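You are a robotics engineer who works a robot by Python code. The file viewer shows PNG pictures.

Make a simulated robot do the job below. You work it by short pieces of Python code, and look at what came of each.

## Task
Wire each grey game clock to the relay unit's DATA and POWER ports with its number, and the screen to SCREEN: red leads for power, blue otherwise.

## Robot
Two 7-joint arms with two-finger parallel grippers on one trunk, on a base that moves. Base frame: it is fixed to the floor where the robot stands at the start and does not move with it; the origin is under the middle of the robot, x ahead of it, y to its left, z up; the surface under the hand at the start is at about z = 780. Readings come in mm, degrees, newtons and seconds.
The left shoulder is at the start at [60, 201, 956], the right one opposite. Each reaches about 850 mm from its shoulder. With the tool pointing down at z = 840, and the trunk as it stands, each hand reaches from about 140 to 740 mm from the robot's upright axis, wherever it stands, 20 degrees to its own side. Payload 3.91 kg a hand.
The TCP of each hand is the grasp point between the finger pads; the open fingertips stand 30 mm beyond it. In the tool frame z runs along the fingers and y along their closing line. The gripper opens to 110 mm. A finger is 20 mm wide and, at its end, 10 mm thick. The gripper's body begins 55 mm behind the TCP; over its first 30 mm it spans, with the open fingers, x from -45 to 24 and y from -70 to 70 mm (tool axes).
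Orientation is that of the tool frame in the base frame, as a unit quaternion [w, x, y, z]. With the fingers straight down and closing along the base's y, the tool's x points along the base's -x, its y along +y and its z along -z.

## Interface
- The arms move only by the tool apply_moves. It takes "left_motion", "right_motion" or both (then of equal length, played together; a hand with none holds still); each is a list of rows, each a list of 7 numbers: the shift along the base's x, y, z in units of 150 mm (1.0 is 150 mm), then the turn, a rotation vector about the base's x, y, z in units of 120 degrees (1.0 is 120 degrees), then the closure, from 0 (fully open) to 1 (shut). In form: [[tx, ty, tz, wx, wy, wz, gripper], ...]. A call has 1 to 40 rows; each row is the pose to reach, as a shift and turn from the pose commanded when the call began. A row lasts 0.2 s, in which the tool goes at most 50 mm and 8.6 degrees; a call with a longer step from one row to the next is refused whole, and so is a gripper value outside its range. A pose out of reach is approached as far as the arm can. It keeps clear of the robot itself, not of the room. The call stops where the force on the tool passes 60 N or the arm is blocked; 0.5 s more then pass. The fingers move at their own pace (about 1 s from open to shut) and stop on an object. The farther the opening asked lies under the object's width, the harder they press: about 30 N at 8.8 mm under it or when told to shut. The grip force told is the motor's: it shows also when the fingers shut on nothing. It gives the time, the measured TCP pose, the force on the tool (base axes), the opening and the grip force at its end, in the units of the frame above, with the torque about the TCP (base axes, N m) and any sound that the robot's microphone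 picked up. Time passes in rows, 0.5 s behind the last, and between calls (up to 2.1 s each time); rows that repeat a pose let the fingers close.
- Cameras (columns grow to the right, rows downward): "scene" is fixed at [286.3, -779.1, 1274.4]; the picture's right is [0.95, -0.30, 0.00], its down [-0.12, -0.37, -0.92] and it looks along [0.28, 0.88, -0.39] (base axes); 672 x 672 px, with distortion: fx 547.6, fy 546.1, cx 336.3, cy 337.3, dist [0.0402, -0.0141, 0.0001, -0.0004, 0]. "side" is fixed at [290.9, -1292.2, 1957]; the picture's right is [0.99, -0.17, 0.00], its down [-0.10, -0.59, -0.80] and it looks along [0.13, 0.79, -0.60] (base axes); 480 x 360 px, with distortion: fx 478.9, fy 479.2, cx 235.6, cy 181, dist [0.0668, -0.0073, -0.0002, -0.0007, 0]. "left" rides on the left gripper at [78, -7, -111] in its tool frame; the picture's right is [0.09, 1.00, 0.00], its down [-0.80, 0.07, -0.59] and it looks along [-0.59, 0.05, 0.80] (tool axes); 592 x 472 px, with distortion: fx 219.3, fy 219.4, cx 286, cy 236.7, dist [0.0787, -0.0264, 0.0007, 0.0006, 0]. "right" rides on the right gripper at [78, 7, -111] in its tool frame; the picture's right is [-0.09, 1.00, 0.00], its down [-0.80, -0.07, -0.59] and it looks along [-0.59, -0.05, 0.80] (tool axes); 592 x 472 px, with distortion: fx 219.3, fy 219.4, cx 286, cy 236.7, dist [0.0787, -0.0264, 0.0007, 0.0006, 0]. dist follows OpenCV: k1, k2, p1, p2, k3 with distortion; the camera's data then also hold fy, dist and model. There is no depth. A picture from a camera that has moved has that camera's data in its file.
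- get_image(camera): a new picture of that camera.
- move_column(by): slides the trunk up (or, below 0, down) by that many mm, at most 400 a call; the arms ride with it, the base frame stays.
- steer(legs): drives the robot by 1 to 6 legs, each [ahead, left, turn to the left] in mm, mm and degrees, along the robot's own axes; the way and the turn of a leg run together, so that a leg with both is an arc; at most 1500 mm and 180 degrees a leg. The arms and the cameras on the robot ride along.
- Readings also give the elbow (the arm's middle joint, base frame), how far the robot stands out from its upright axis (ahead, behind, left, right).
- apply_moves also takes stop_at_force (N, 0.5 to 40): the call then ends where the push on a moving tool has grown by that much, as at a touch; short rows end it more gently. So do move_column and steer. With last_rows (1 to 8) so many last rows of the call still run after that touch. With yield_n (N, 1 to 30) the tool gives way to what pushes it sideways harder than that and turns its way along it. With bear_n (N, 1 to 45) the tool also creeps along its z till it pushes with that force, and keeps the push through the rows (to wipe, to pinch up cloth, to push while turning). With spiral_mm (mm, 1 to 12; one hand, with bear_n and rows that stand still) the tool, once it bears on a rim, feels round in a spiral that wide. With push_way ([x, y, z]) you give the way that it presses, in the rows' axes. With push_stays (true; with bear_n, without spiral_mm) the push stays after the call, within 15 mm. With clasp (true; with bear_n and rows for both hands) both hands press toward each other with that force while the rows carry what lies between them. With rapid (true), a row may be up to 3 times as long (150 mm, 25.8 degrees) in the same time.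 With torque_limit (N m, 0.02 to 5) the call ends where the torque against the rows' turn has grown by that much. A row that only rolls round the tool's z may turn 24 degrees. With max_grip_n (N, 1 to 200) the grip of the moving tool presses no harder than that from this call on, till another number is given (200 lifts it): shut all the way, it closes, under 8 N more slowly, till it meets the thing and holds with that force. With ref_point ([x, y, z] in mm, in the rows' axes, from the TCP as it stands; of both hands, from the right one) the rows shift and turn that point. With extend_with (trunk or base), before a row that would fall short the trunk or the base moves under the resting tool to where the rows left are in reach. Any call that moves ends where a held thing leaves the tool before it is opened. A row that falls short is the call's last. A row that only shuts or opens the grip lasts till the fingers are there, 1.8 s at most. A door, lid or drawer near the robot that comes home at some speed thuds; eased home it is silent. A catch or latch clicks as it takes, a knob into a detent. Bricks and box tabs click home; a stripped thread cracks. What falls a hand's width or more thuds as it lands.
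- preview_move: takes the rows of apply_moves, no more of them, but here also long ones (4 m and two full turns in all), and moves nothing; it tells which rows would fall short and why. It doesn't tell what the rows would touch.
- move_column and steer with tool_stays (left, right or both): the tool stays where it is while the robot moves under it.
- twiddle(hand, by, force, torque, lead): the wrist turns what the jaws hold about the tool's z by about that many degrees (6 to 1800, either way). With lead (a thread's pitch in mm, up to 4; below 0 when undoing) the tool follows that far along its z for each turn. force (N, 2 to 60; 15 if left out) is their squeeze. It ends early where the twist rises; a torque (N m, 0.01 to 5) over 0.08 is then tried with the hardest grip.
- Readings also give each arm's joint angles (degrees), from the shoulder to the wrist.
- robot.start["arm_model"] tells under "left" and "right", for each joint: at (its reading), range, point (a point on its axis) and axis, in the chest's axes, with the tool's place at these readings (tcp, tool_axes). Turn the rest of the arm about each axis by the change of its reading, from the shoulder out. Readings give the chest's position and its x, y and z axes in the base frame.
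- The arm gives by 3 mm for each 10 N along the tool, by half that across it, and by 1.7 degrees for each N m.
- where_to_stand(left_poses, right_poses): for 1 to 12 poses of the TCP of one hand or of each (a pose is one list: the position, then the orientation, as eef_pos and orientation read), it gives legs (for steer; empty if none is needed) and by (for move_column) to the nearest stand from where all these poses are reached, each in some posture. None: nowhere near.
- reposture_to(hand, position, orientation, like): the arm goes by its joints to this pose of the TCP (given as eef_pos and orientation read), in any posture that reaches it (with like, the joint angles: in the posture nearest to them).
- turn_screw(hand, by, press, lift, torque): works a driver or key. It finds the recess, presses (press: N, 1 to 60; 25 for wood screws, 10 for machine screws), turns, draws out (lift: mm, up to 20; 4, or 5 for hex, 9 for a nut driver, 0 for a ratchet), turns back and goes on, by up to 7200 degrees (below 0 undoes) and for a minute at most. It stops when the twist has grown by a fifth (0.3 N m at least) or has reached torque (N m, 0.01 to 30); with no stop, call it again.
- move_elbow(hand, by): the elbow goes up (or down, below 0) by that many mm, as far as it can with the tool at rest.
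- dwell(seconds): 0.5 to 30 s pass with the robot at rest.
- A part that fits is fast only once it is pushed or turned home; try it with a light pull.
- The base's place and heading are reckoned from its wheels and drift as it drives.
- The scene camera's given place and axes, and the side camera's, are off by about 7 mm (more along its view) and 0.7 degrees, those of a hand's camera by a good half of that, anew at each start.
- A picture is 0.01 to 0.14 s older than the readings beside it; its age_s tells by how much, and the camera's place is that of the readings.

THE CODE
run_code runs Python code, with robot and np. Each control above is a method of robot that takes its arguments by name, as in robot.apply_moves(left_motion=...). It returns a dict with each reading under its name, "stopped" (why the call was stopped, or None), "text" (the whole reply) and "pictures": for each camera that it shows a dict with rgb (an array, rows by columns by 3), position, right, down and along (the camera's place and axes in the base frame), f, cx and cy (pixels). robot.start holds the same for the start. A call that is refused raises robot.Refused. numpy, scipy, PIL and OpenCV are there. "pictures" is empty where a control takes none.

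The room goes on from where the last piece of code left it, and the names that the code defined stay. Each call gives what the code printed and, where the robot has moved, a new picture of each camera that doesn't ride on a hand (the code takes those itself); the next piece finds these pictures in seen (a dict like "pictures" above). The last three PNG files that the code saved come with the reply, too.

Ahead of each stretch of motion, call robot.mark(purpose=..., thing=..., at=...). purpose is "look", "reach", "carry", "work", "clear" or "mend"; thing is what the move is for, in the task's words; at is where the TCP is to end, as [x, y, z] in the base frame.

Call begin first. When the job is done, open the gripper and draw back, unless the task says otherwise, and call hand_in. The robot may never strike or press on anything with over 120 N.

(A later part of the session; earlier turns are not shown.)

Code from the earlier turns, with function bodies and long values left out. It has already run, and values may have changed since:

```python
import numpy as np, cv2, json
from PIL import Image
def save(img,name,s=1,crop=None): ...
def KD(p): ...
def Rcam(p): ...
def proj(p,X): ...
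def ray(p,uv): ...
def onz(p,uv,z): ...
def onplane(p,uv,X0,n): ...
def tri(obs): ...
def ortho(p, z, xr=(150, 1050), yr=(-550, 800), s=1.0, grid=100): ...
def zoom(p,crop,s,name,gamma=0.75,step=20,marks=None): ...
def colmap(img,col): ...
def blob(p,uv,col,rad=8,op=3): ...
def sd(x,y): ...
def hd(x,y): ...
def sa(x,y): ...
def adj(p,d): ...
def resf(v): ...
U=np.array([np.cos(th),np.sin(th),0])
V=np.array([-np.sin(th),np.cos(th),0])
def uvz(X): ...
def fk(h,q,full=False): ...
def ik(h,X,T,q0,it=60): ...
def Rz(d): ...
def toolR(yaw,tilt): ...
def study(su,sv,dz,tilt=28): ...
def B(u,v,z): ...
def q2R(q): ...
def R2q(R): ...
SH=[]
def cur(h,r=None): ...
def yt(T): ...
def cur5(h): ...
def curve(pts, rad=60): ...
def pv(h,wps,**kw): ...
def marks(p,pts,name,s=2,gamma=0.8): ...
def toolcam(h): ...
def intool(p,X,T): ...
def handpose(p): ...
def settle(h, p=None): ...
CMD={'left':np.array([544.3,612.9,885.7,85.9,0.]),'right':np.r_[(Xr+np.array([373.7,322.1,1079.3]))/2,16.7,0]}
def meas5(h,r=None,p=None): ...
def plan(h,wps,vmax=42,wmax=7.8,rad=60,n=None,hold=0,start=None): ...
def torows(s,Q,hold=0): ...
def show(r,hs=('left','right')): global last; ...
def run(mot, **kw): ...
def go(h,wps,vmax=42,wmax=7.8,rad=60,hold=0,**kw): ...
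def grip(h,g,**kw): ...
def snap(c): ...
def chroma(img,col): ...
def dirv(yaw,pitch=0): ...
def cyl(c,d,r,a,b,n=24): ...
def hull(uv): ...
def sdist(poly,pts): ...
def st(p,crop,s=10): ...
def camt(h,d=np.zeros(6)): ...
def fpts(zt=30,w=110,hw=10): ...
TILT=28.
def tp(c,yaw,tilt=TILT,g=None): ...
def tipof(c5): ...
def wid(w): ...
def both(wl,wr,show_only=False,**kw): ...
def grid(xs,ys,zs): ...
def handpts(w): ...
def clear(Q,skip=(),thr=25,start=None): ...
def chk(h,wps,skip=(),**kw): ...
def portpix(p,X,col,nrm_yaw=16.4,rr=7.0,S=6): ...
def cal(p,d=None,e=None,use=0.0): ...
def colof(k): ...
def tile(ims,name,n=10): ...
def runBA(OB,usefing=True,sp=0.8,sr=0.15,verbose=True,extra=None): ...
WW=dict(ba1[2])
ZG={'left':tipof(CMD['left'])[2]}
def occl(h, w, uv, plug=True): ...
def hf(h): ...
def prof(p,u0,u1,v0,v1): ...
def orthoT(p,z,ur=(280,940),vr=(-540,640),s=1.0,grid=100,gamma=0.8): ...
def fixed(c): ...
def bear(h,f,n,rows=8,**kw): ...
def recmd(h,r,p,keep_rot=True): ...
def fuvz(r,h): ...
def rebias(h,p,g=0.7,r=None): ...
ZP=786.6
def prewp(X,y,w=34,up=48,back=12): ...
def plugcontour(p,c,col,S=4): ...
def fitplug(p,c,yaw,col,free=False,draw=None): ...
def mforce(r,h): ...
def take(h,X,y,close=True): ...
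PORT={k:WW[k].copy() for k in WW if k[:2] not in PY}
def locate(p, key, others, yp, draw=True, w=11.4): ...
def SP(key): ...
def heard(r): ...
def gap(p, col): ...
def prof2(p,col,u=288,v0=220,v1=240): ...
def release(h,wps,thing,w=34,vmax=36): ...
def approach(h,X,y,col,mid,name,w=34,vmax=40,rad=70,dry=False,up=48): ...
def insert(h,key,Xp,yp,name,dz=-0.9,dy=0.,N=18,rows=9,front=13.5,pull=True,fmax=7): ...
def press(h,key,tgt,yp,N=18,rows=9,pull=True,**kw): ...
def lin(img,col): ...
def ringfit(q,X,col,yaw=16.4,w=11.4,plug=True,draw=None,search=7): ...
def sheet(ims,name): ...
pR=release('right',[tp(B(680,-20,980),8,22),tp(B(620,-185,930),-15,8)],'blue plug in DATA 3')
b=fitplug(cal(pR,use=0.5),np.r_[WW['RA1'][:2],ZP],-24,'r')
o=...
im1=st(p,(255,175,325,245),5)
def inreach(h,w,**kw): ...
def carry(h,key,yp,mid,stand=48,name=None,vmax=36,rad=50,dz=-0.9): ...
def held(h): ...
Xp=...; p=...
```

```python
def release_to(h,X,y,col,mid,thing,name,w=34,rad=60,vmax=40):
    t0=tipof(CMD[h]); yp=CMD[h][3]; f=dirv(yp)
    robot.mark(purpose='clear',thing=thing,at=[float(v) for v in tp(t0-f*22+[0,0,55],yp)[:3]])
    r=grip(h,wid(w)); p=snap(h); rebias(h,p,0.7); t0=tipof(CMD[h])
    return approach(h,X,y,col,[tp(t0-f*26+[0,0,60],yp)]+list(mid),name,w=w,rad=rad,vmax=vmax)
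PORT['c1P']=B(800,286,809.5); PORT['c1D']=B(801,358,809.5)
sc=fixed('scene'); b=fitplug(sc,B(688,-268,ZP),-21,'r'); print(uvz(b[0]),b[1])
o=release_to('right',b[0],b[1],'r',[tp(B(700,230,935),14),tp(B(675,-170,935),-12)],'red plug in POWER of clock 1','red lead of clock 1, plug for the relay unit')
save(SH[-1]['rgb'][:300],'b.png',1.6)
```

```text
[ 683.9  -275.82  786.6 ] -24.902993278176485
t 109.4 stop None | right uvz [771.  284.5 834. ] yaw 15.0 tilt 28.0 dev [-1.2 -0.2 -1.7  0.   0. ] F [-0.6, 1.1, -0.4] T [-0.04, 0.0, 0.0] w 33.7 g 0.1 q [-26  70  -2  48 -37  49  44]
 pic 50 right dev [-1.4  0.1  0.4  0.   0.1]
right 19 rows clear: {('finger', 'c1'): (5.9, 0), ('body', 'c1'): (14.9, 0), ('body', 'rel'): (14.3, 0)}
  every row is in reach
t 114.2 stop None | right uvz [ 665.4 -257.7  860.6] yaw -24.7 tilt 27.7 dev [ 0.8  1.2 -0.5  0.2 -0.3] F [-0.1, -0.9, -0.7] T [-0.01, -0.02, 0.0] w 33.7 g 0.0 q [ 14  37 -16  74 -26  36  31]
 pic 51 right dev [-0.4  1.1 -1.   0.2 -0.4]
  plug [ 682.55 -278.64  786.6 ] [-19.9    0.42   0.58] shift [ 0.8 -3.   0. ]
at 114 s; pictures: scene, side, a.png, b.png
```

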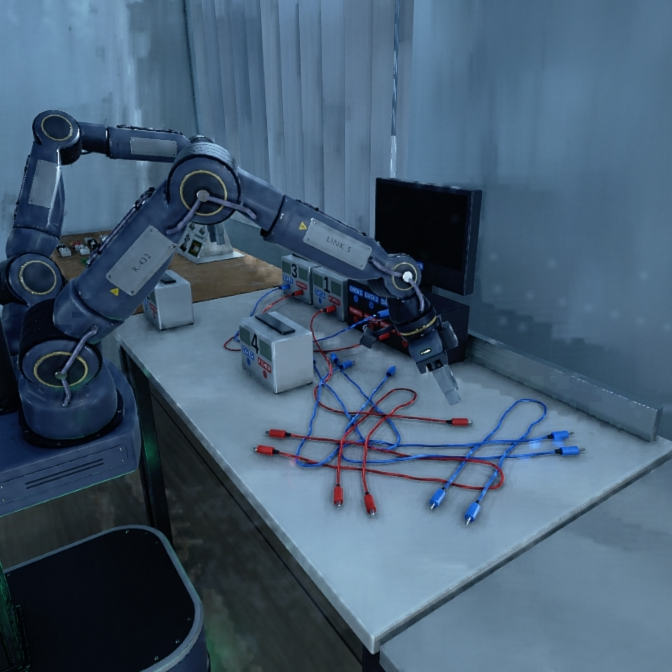

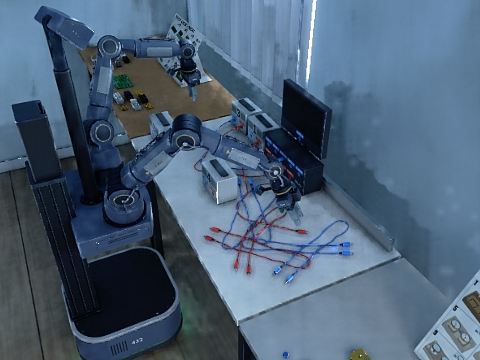

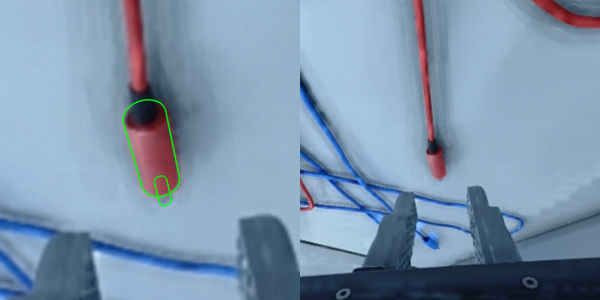

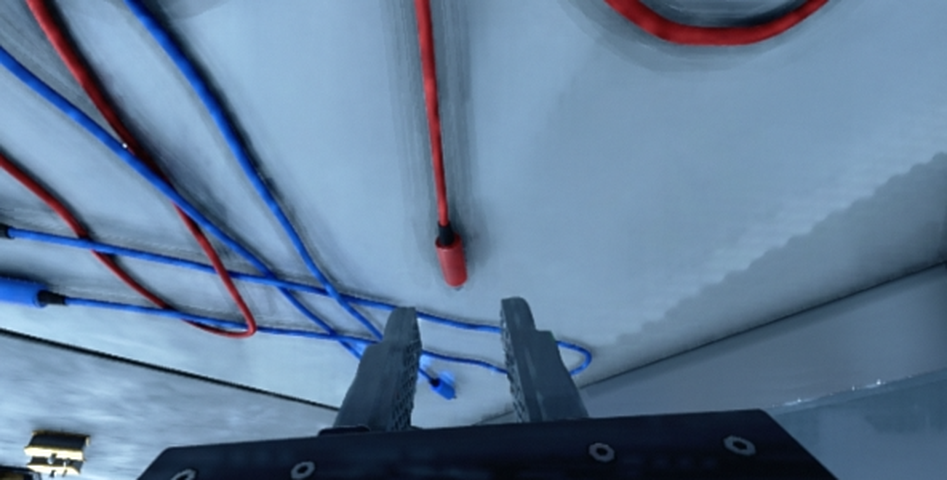

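```python
p=take('right',*o); im1=st(p,(255,175,325,245),5)
if held('right'):
    t0=tipof(CMD['right']); yp=16.7
    mid=[tp(t0+[0,0,75]+U*12,-18),tp(B(720,-110,925),5),tp(B(722,150,925),yp),tp(PORT['P1']-dirv(yp)*54+[0,0,60],yp)]
    p=carry('right','P1',yp,mid,name='red lead of clock 1 to POWER 1',rad=70,vmax=32)
    Xp,yq=locate(p,'P1',['P2','P4'],yp); sheet([im1,st(p,(255,175,325,245),5),p['rgb']],'b.png')
```

```text
t 115.9 stop None | right uvz [ 669.9 -270.7  811.1] yaw -19.9 tilt 27.9 dev [-1.1 -0.7  0.1 -0.  -0.1] F [0.5, -0.3, 2.6] T [0.0, -0.01, 0.03] w 33.5 g 0.0 q [ 19  42 -12  73 -25  30  25]
  Fz 2.07
t 117.1 stop None | right uvz [ 670.6 -269.3  810.9] yaw -19.9 tilt 27.9 dev [-0.9  0.8 -0.8 -0.  -0.1] F [-2.2, -0.5, 1.8] T [-0.04, 0.02, 0.02] w 11.5 g 30.0 q [ 19  42 -12  73 -25  30  24]
  tip z 785.1678571428572
 pic 52 right dev [-0.8  1.7  0.6 -0.1 -0.2]
right 21 rows clear: {('finger', 'table'): (5.6, 0), ('cam', 'c4'): (16.1, 20)}
t 122.6 stop None | right uvz [732.8 182.1 833.2] yaw 16.7 tilt 28.0 dev [ 1.2 -0.8 -2.   0.  -0. ] F [-0.7, 0.8, -0.1] T [0.0, -0.01, 0.01] w 11.5 g 29.7 q [-20  54  -5  74 -38  36  41]
 pic 53 right dev [-1.1 -0.7 -0.3  0.  -0.1]
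   P1 [291.3  234.72] 1.044 49 0.12
   P2 [222.87 239.72] 1.046 72 0.11
   P4 [ 85.26 249.88] 1.038 72 0.1
  port [794.77 183.72 809.79] yaw 16.8 +- [1.22 0.24 0.44 0.35] res [ 0.2  0.1 -0.2  0.1  0.1 -0.2  0.1  0. ] rel to tip [48.77  0.24  1.04]
at 123 s; pictures: scene, side, a.png, b.png
```

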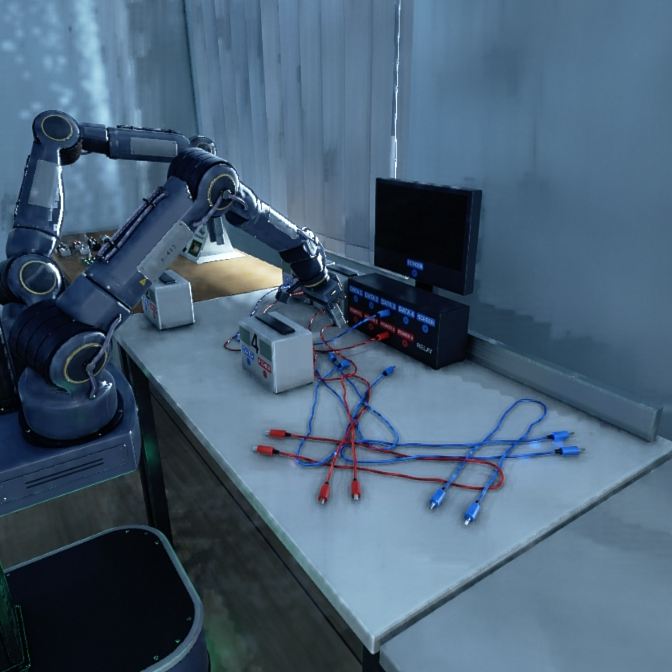

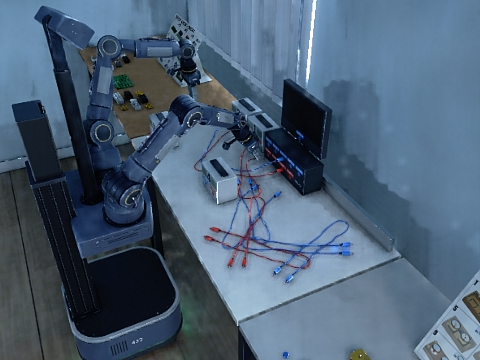

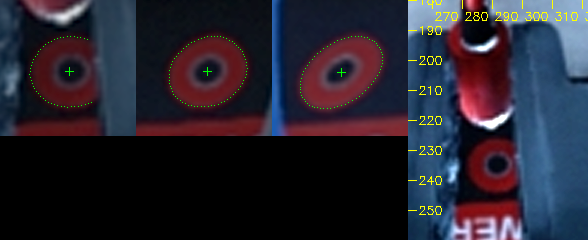

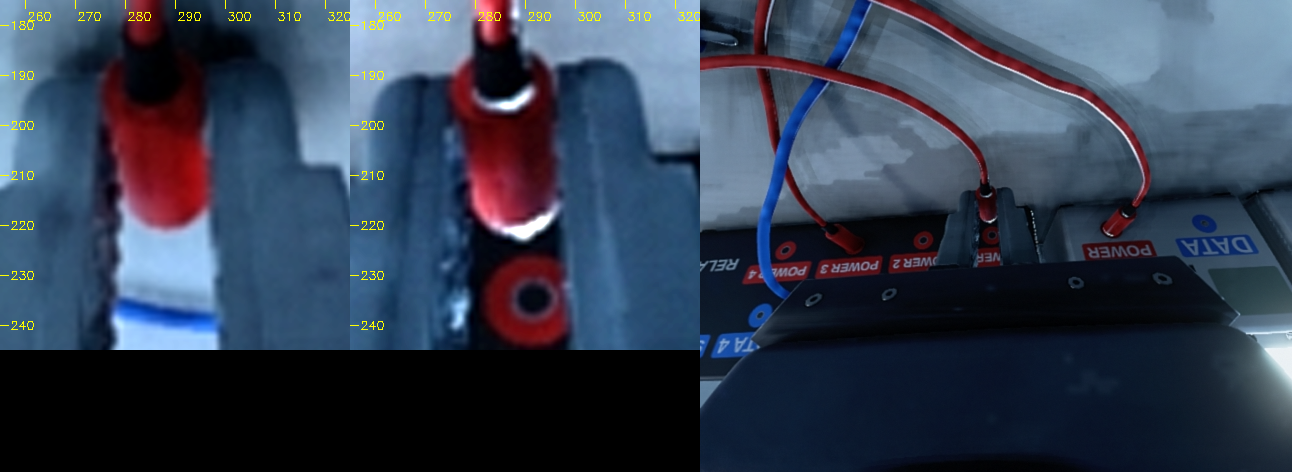

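```python
ok=insert('right','P1',Xp,16.8,'red plug into POWER 1',dz=-0.7,dy=0.4,front=13.3)
if ok:
    pR=release('right',[tp(B(690,120,960),16,20),tp(B(620,-20,965),16,6)],'red plug in POWER 1')
    Image.fromarray(orthoT(cal(pR),783,(480,810),(-300,330),2.2,gamma=0.9)).save('a.png')
```

```text
t 124.4 stop None | right uvz [760.  184.3 835.8] yaw 16.7 tilt 27.7 dev [-2.  -0.1  0.2 -0.1 -0.3] F [-3.6, -3.4, 0.1] T [-0.05, 0.1, 0.01] w 11.5 g 30.0 q [-18  58  -3  64 -36  40  36]
  lead-in force [-4.5 -0.8  0.3]
t 126.6 stop None | right uvz [768.8 183.5 836.1] yaw 16.5 tilt 27.0 dev [ 6.7  1.6  0.5 -0.3 -1. ] F [-13.2, -6.6, 2.9] T [-0.16, 0.26, -0.12] w 11.6 g 29.7 q [-17  60  -2  60 -35  43  34]
  # heard: snap
 pic 54 right dev [ 7.3  1.6 -0.3 -0.3 -0.9]
  heard ['heard: snap'] F [-14.5  -2.5   2.9] tip to first port place -12.1
t 128.1 stop None | right uvz [769.3 183.2 834.5] yaw 16.8 tilt 28.3 dev [ 3.5  0.3 -1.1  0.   0.3] F [6.9, 2.1, -2.0] T [0.04, -0.09, 0.01] w 11.5 g 29.4 q [-18  59  -3  63 -36  40  36]
  pull [ 6.2 -0.  -1.7] []
 pic 55 right dev [ 2.4  1.3 -1.  -0.1  0.1]
t 129.8 stop None | right uvz [769.  183.4 834.4] yaw 16.9 tilt 28.1 dev [ 3.1  0.4 -1.2  0.1  0.1] F [-0.5, -0.3, -0.2] T [0.0, -0.02, -0.01] w 33.8 g 0.1 q [-17  59  -3  62 -36  40  35]
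 pic 56 right dev [ 4.   0.8  0.  -0.1 -0. ]
right 10 rows clear: {('finger', 'rel'): (6.7, 0), ('body', 'c1'): (20.1, 0), ('body', 'rel'): (15.4, 0)}
t 132.4 stop None | right uvz [615.1 -19.8 994.4] yaw 15.9 tilt 6.0 dev [-1.7 -0.3 -0.4 -0.1 -0. ] F [0.4, -0.8, -0.1] T [0.0, 0.0, 0.0] w 33.8 g 0.0 q [ -4  26   0  74 -21  76   8]
 pic 57 right dev [-3.2  0.9  0.8 -0.3 -0.1]
at 132 s; pictures: scene, side, b.png, a.png
```

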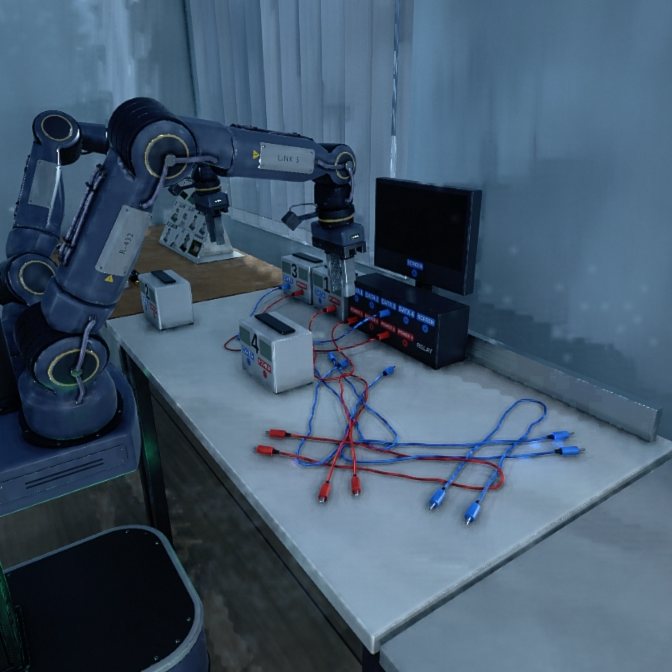

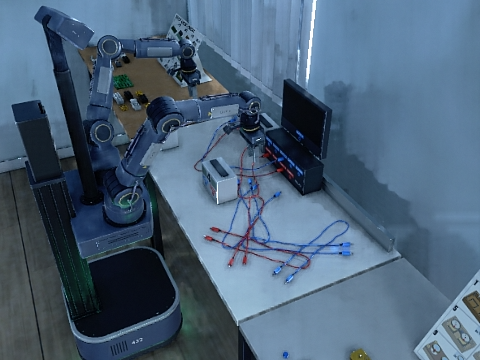

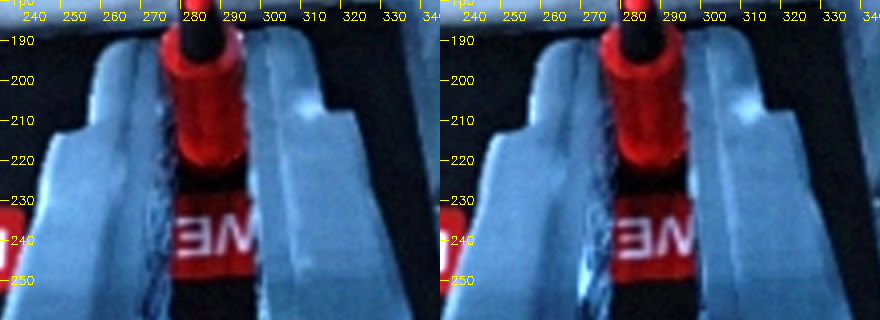

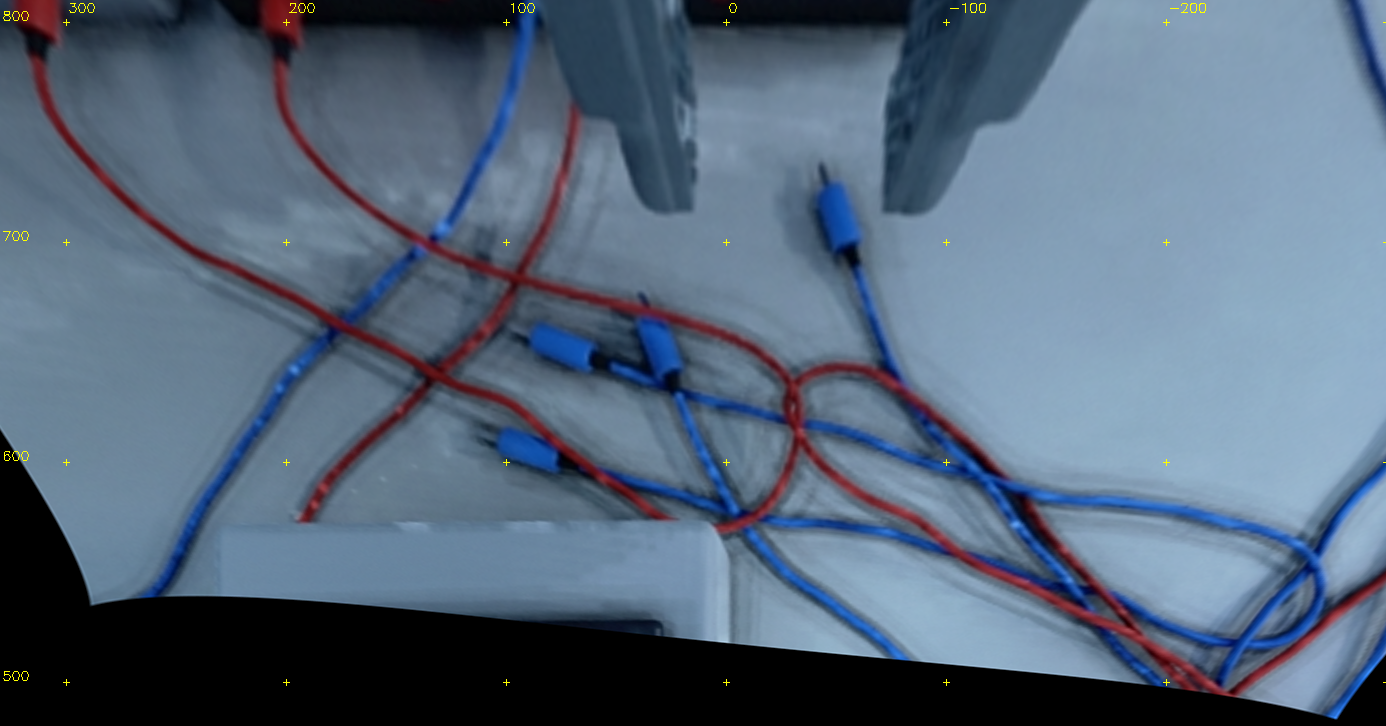

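```python
Image.fromarray(orthoT(cal(pR,use=0.5),786,(550,740),(-120,130),5,grid=20,gamma=0.7)).save('a.png')
zoom(fixed('scene'),(305,340,405,440),9,'b.png',gamma=0.9)
```

```text
at 132 s; pictures: a.png, b.png
```

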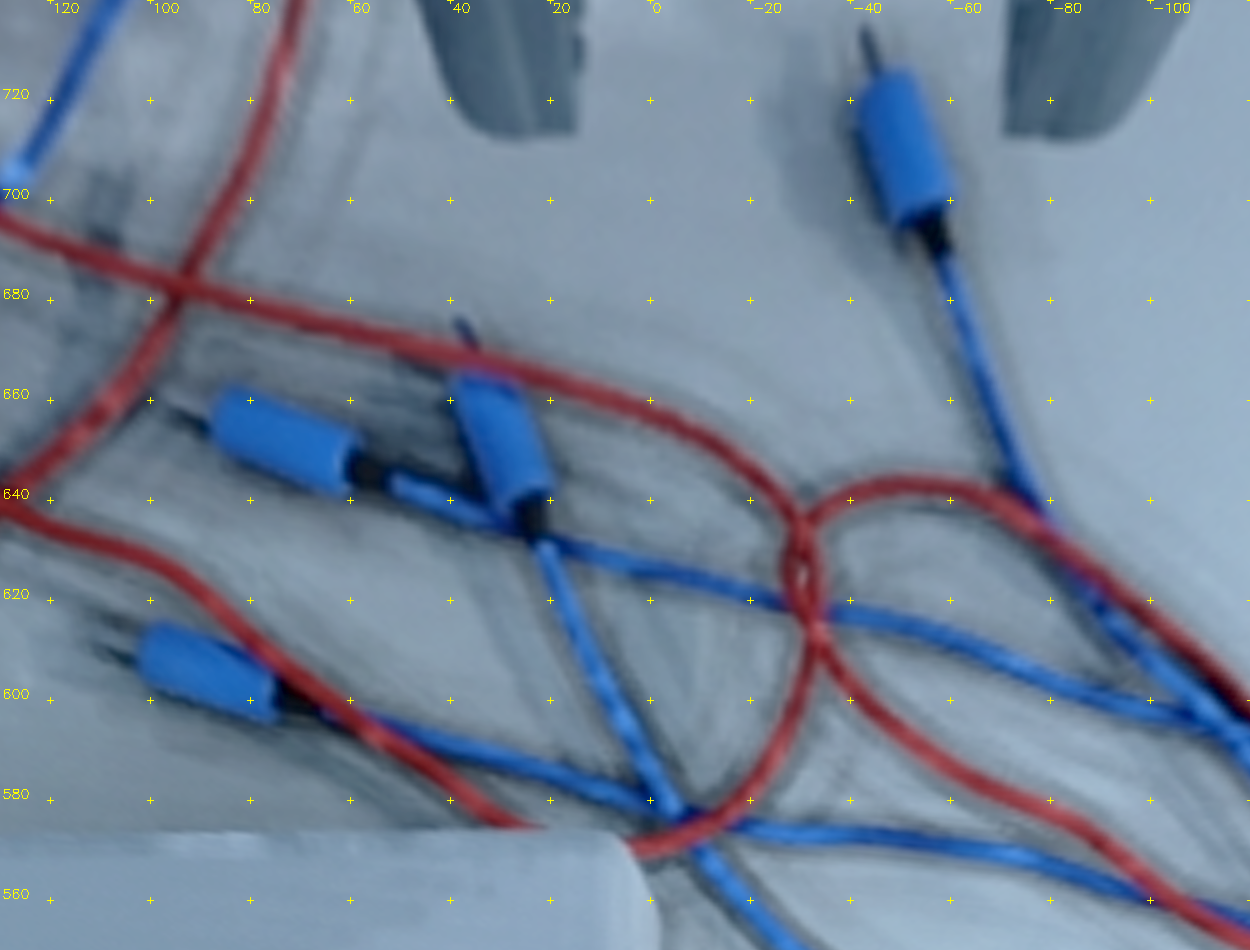

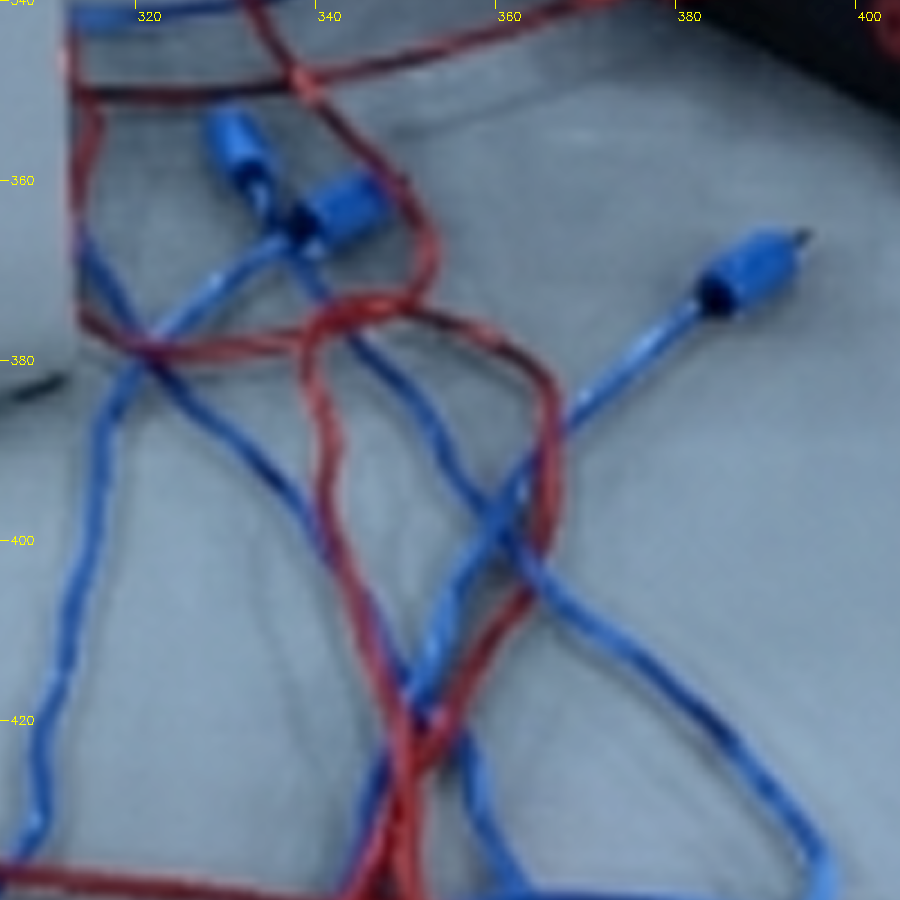

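```python
sc=fixed('scene'); c=CMD['right']; T=toolR(c[3],c[4])
pts=np.vstack([np.array([[78,7,-111.]]),grid([55,105],[-27,27],[-145,-95])])@T.T+c[:3]
zoom(sc,(260,160,390,320),5,'a.png',marks=proj(sc,pts))
q=cal(pR,use=0.5)
for z in(892,895,898): print(z,[uvz(onz(q,proj(q,B(573,v,786)),z)).round(1) for v in(10,100)],uvz(onz(q,proj(q,B(560,-2,786)),z)).round(1))
pin=B(606,13.5,780.5); yw=16.4+21.5
clear([np.r_[tp(pin+[0,0,1],yw,-6),wid(14)]],thr=40)
```

```text
892 [array([559.7,   2.2, 892. ]), array([559.7,  60.9, 892. ])] [551.2  -5.6 892. ]
895 [array([559.3,   2. , 895. ]), array([559.3,  59.8, 895. ])] [550.9  -5.7 895. ]
898 [array([558.9,   1.8, 898. ]), array([558.9,  58.7, 898. ])] [550.7  -5.8 898. ]
 clear: {('finger', 'table'): (-0.0, 0), ('finger', 'c4'): (30.4, 0), ('body', 'c4'): (6.4, 0), ('wrist', 'c4'): (33.0, 0), ('cam', 'c4'): (5.6, 0)}
at 132 s; pictures: a.png
```

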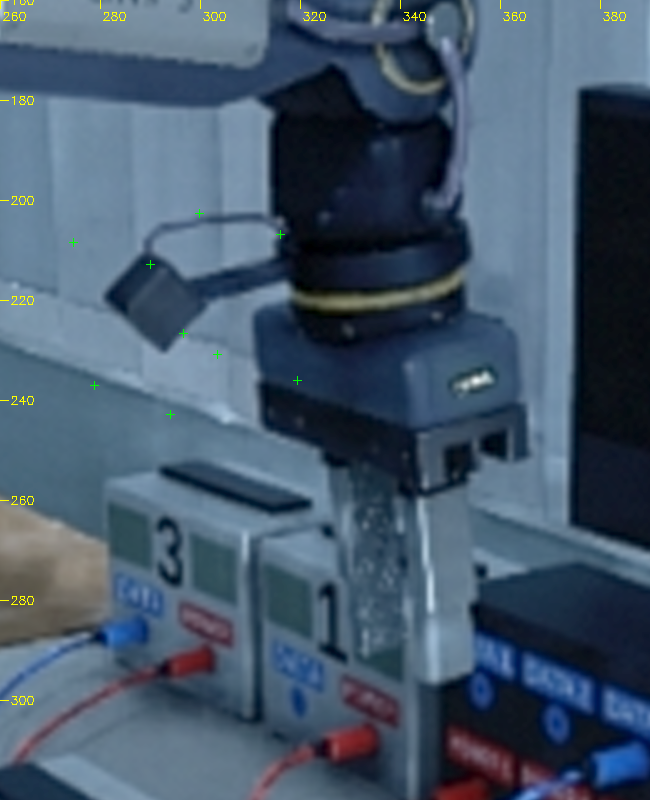

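```python
_hp=handpts
def handpts(w):
    d=_hp(w); d['cam']=grid(np.linspace(66,102,3),np.linspace(-20,20,3),np.linspace(-142,-102,3)); return d
rebias('right',pR,0.3)
yw=16.4+11
w=[tp(pin+[0,0,52],yw,-5,wid(17))]
chk('right',w); assert inreach('right',w)
robot.mark(purpose='reach',thing='blue lead, to free its buried plug',at=tp(pin,yw,-5)[:3])
r=go('right',w,vmax=32); p=snap('right'); q=cal(p,use=1)
def footprint(im,c5,w,ur,vr,s):
    T=toolR(c5[3],c5[4])
    for sg in(-1,1):
        X=np.array([[10,w/2*sg,30],[10,(w/2+10)*sg,30],[-10,(w/2+10)*sg,30],[-10,w/2*sg,30]])@T.T+c5[:3]
        cv2.polylines(im,[np.c_[(vr[1]-X@V)*s,(ur[1]-X@U)*s].round().astype(np.int32)],True,(0,255,0),1)
    return im
ur,vr=(560,700),(-60,100)
Image.fromarray(footprint(orthoT(q,784.5,ur,vr,5,grid=20,gamma=0.7),np.array(tp(pin,yw,-5)),17,ur,vr,5)).save('a.png')
```

```text
right 5 rows clear: {('body', 'c4'): (21.1, 4)}
t 134.1 stop None | right uvz [606.9  13.3 861.2] yaw 27.4 tilt -4.8 dev [-1.4 -1.2 -1.2  0.   0.2] F [-0.4, 0.0, 0.6] T [-0.04, -0.02, 0.02] w 16.4 g 0.1 q [ -1  39   0  80 -22  68   1]
 pic 58 right dev [ 0.7 -0.4 -0.7  0.  -0. ]
at 134 s; pictures: scene, side, a.png
```

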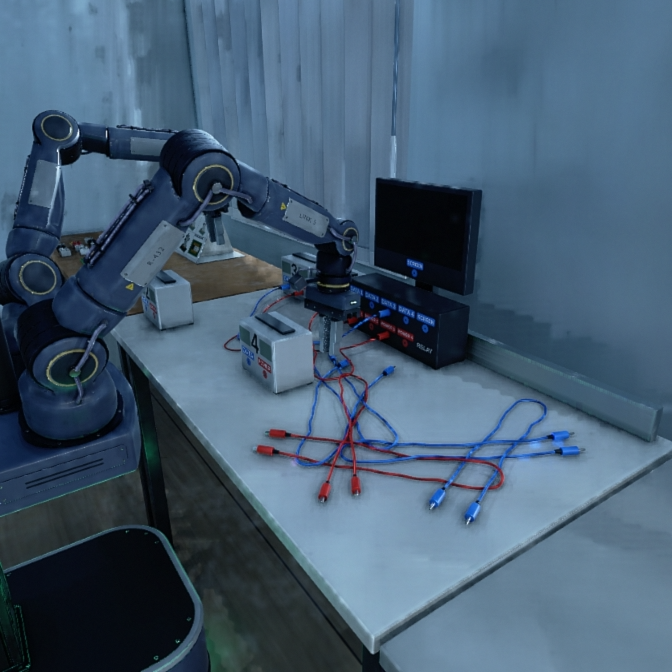

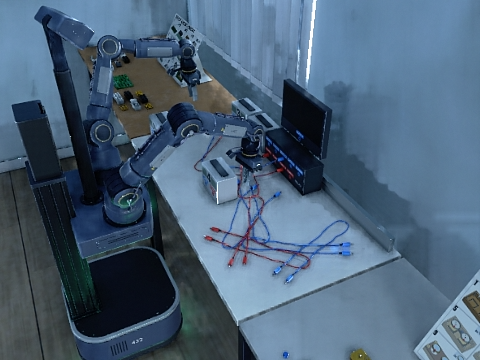

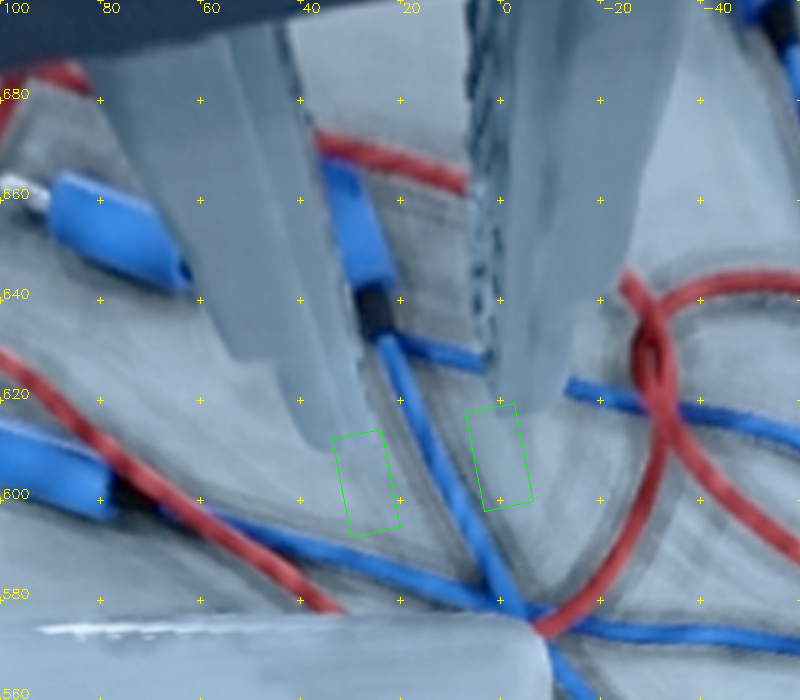

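```python
pin=B(606,12,782.2)
r=go('right',[tp(pin,yw,-5)],vmax=16,hold=2); print(mforce(r,'right'))
r=grip('right',wid(0.3))
assert last['right_gripper_width']>1.2
ax=dirv(16.4+21)
dest=B(688,10,812)
w=[tp(pin-ax*17+[0,0,7],yw,-5),tp(pin-ax*12+[0,0,55],yw,-3),tp(dest+[0,0,22],16.4+2,0),tp(dest,16.4+2,0)]
print(chk('right',w,rad=12,vmax=22))
```

```text
t 135.8 stop None | right uvz [608.6  12.9 811.8] yaw 27.5 tilt -4.9 dev [-0.1  0.4 -0.3  0.1  0.1] F [-0.4, 0.0, 0.2] T [-0.03, 0.02, 0.03] w 16.4 g 0.1 q [  0  43  -1  82 -23  62   2]
[-0.06  0.17  0.16]
t 136.8 stop None | right uvz [608.5  12.7 811.8] yaw 27.5 tilt -5.1 dev [-0.1  0.2 -0.3  0.1 -0.1] F [0.8, -0.3, 0.1] T [0.0, -0.01, 0.03] w 2.8 g 30.1 q [  0  43  -1  82 -23  62   2]
right 10 rows clear: {('finger', 'table'): (2.2, 0), ('body', 'c4'): (1.1, 1), ('cam', 'c4'): (14.8, 0), ('finger', 'c4'): (19.8, 1)}
{('finger', 'table'): (2.2, 0), ('body', 'c4'): (1.1, 1), ('cam', 'c4'): (14.8, 0), ('finger', 'c4'): (19.8, 1)}
at 137 s; pictures: scene, side
```

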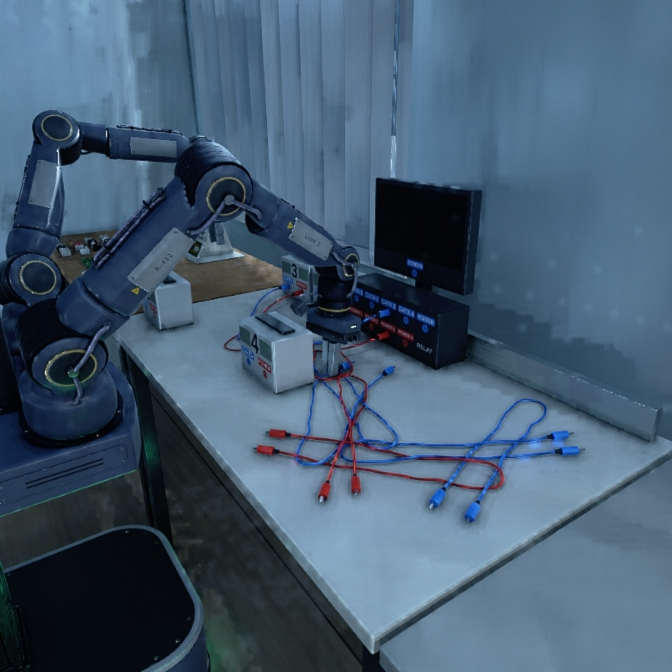

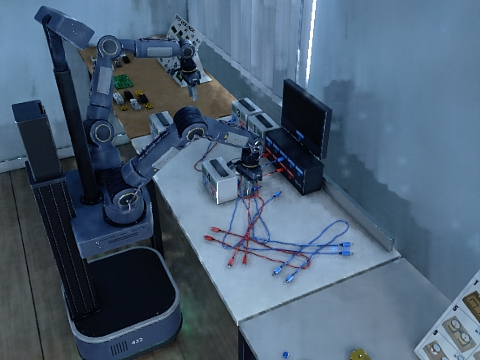

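```python
w=[tp(pin-ax*16+[0,0,8],yw-6,-11),tp(pin-ax*9+[0,0,55],yw-6,-5),tp(dest+[0,0,22],16.4+2,-3),tp(dest,16.4+2,-3)]
o_=chk('right',w,rad=12,vmax=22)
assert o_.get(('body','c4'),(99,))[0]>9
robot.mark(purpose='carry',thing='blue lead, its buried plug to a free patch',at=tp(dest-[0,0,29],18.4,-3)[:3])
r=go('right',w,rad=12,vmax=22,hold=1)
p=snap('right'); zoom(p,(150,60,430,280),3,'a.png',step=0); zoom(fixed('scene'),(310,290,420,400),6,'b.png',step=0)
```

```text
right 10 rows clear: {('finger', 'table'): (1.9, 0), ('body', 'c4'): (16.1, 2), ('cam', 'c4'): (15.5, 0), ('finger', 'c4'): (21.9, 1)}
t 139.2 stop None | right uvz [688.7   9.4 842.5] yaw 18.5 tilt -3.0 dev [-0.7 -0.8  0.5  0.1 -0. ] F [-0.3, -0.2, 0.5] T [-0.01, 0.01, 0.04] w 2.8 g 29.9 q [  0  53   0  58 -21  74   5]
 pic 59 right dev [0.5 1.2 1.2 0.  0. ]
at 140 s; pictures: scene, side, a.png, b.png
```

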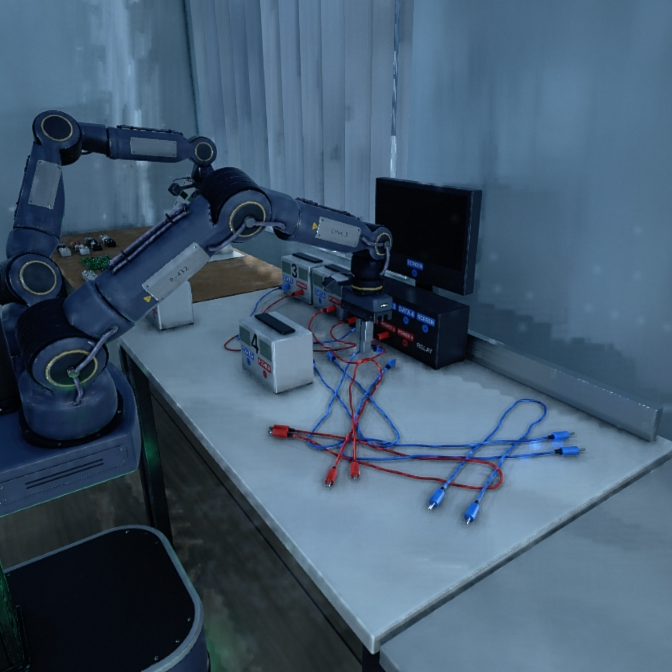

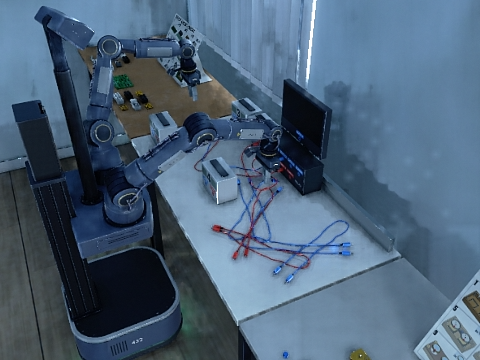

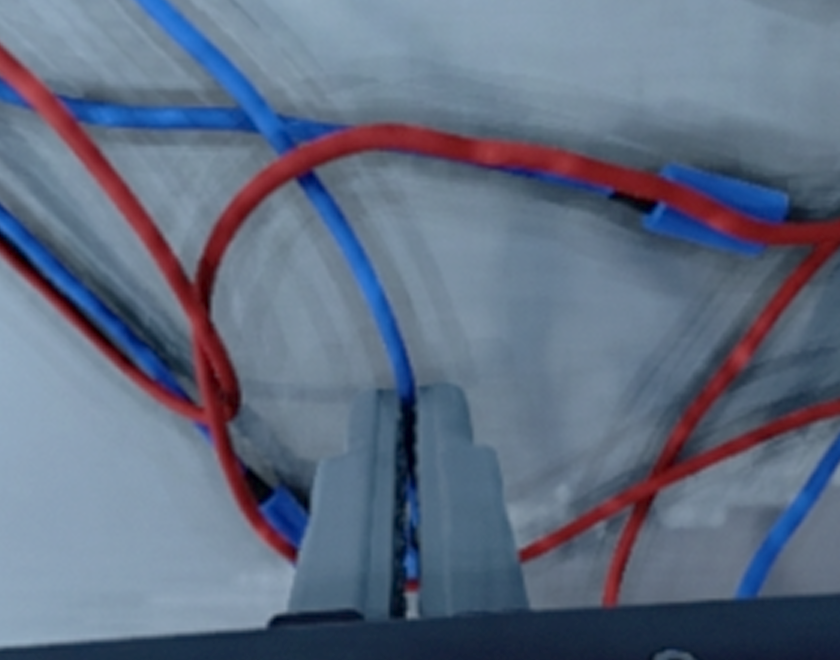

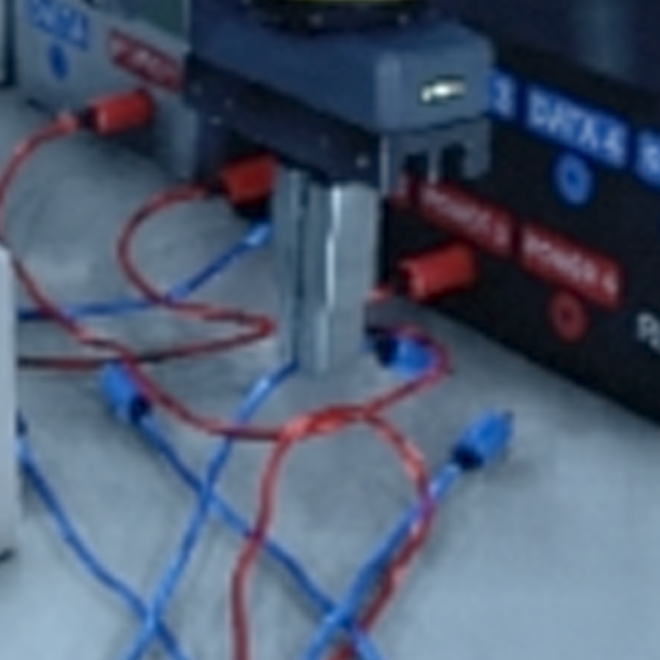

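```python
pL=snap('left'); uv=proj(cal(pL),B(735,10,800)); print(uv)
a=zoom(pL,(0,120,130,260),5,None,step=0)
b=zoom(fixed('scene'),(350,330,400,380),14,None,step=10)
sheet([a,b],'a.png')
Image.fromarray(np.hstack([orthoT(fixed('side'),783,(330,850),(-480,330),0.9),orthoT(fixed('scene'),783,(330,850),(-480,330),0.9)])).save('b.png')
```

```text
pic 60 left dev [ 0.5  0.2  0.4 -0.   0.3]
[-74.31 193.63]
at 140 s; pictures: a.png, b.png
```

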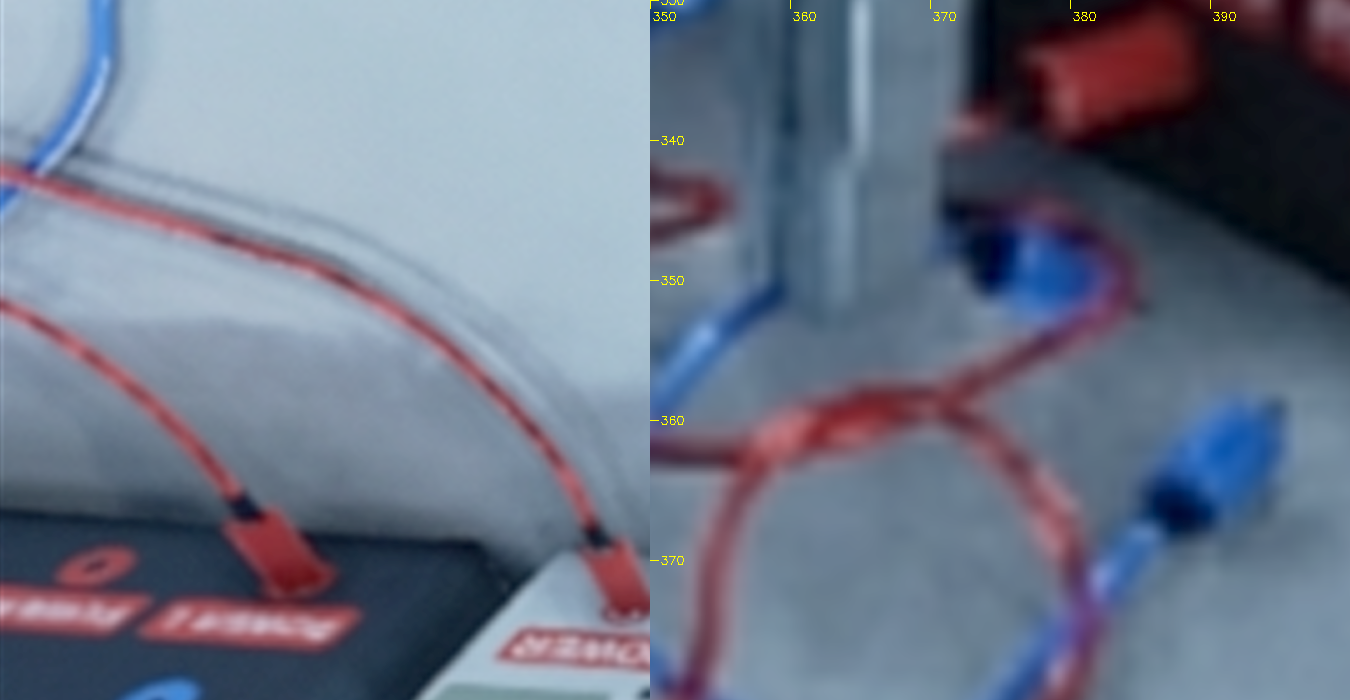

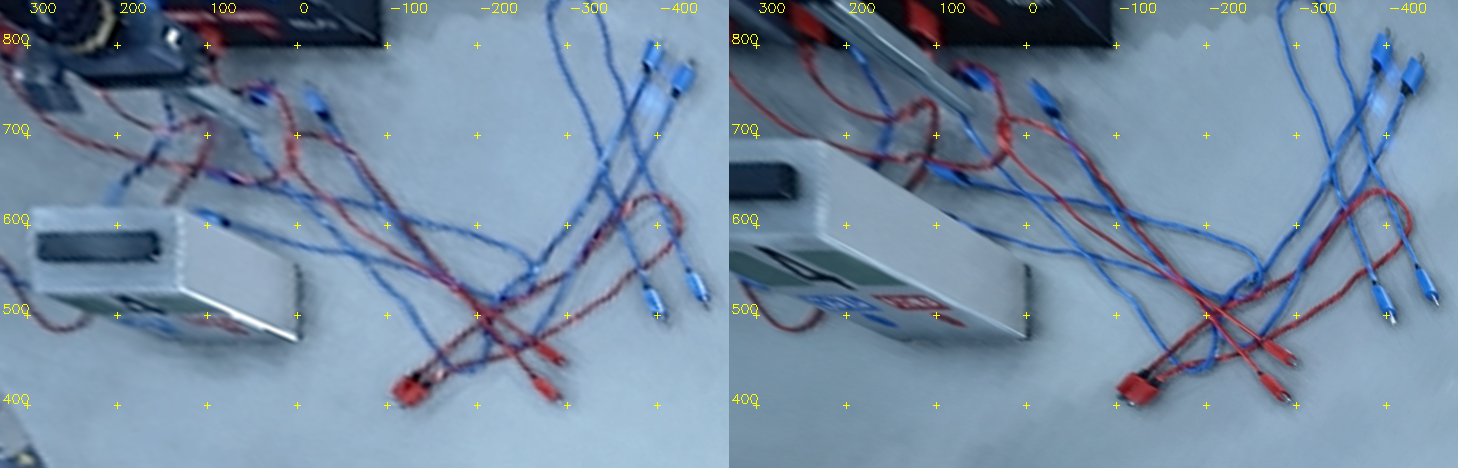

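```python
w=[tp(B(680,8,783.5),18.4,-3)]
r=go('right',w,vmax=12)
robot.mark(purpose='clear',thing='blue lead',at=tp(B(680,8,850),18.4,0)[:3])
r=grip('right',wid(16))
X=B(728,12,ZP); y=24
w=[tp(B(680,8,842),18.4,0,wid(18)),tp(X+[0,0,62]-dirv(y)*14,y,TILT,wid(28))]
chk('right',w,rad=25); assert inreach('right',w,rad=25)
robot.mark(purpose='reach',thing='blue lead, plug for DATA 1',at=tp(X,y)[:3])
r=go('right',w,rad=25,vmax=30); p=snap('right'); q=cal(p,use=1)
ur,vr=(650,800),(-80,90)
sheet([orthoT(q,786,ur,vr,3.5,grid=20,gamma=0.7),zoom(fixed('scene'),(345,325,405,385),9,None,step=0)],'a.png')
```

```text
t 141.2 stop None | right uvz [682.1   8.6 814. ] yaw 18.5 tilt -3.0 dev [ 0.3  0.6  0.5  0.1 -0. ] F [0.7, -0.2, 0.1] T [0.05, -0.01, -0.01] w 2.4 g 29.7 q [  1  53   0  62 -21  69   6]
t 141.9 stop None | right uvz [682.2   8.6 813.4] yaw 18.5 tilt -3.0 dev [ 0.4  0.7 -0.1  0.1 -0. ] F [0.2, 0.6, 0.8] T [-0.04, -0.01, -0.01] w 15.5 g 0.0 q [  1  53   0  62 -21  69   6]
right 7 rows clear: {('finger', 'table'): (8.9, 0), ('cam', 'c4'): (11.3, 6)}
t 143.9 stop None | right uvz [699.3   8.8 874.4] yaw 24.2 tilt 27.9 dev [-0.9  0.3 -0.7  0.2 -0.1] F [-0.6, -0.2, -0.3] T [0.02, 0.01, 0.02] w 30.4 g 0.1 q [  1  36   0  85 -26  33   6]
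 pic 61 right dev [-0.6  0.5 -0.2  0.1 -0.2]
at 144 s; pictures: scene, side, a.png
```

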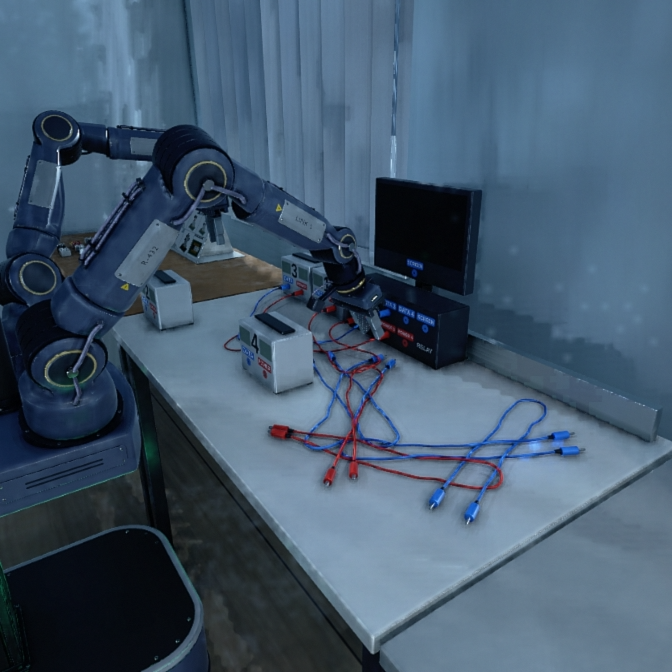

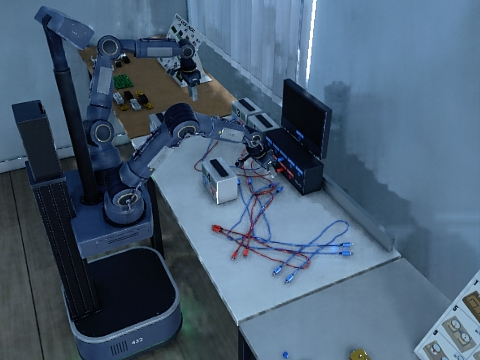

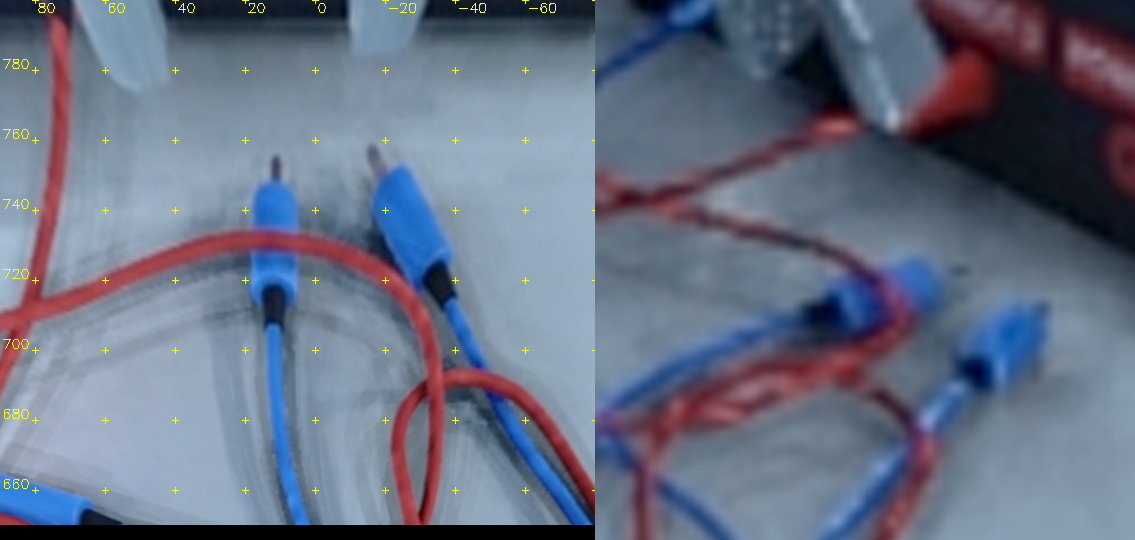

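```python
X=B(728.5,11.4,ZP); y=16.0; f=dirv(y); g=np.r_[X[:2],ZG['right']+1.5]
w=[tp(g+f*19+[0,0,30],y,TILT,wid(23)),tp(g+f*19,y),tp(g,y)]
chk('right',w,rad=5,vmax=10)
r=go('right',w,rad=5,vmax=10,hold=2); print(mforce(r,'right'))
p=snap('right'); sheet([zoom(p,(226,130,346,250),5,None,step=10),zoom(fixed('scene'),(345,325,405,385),9,None,step=0)],'a.png')
```

```text
right 11 rows clear: {('cam', 'c4'): (-2.3, 10), ('finger', 'table'): (1.6, 8)}
t 146.6 stop None | right uvz [713.8  11.4 812. ] yaw 16.1 tilt 28.0 dev [-0.6 -0.2 -1.3  0.1 -0. ] F [0.4, 0.1, -0.3] T [0.0, 0.0, 0.01] w 24.0 g 0.0 q [ -4  44  -9  84 -29  24  18]
[ 0.28  0.01 -0.11]
 pic 62 right dev [-0.3 -1.6 -0.1  0.2 -0.2]
at 147 s; pictures: scene, side, a.png
```

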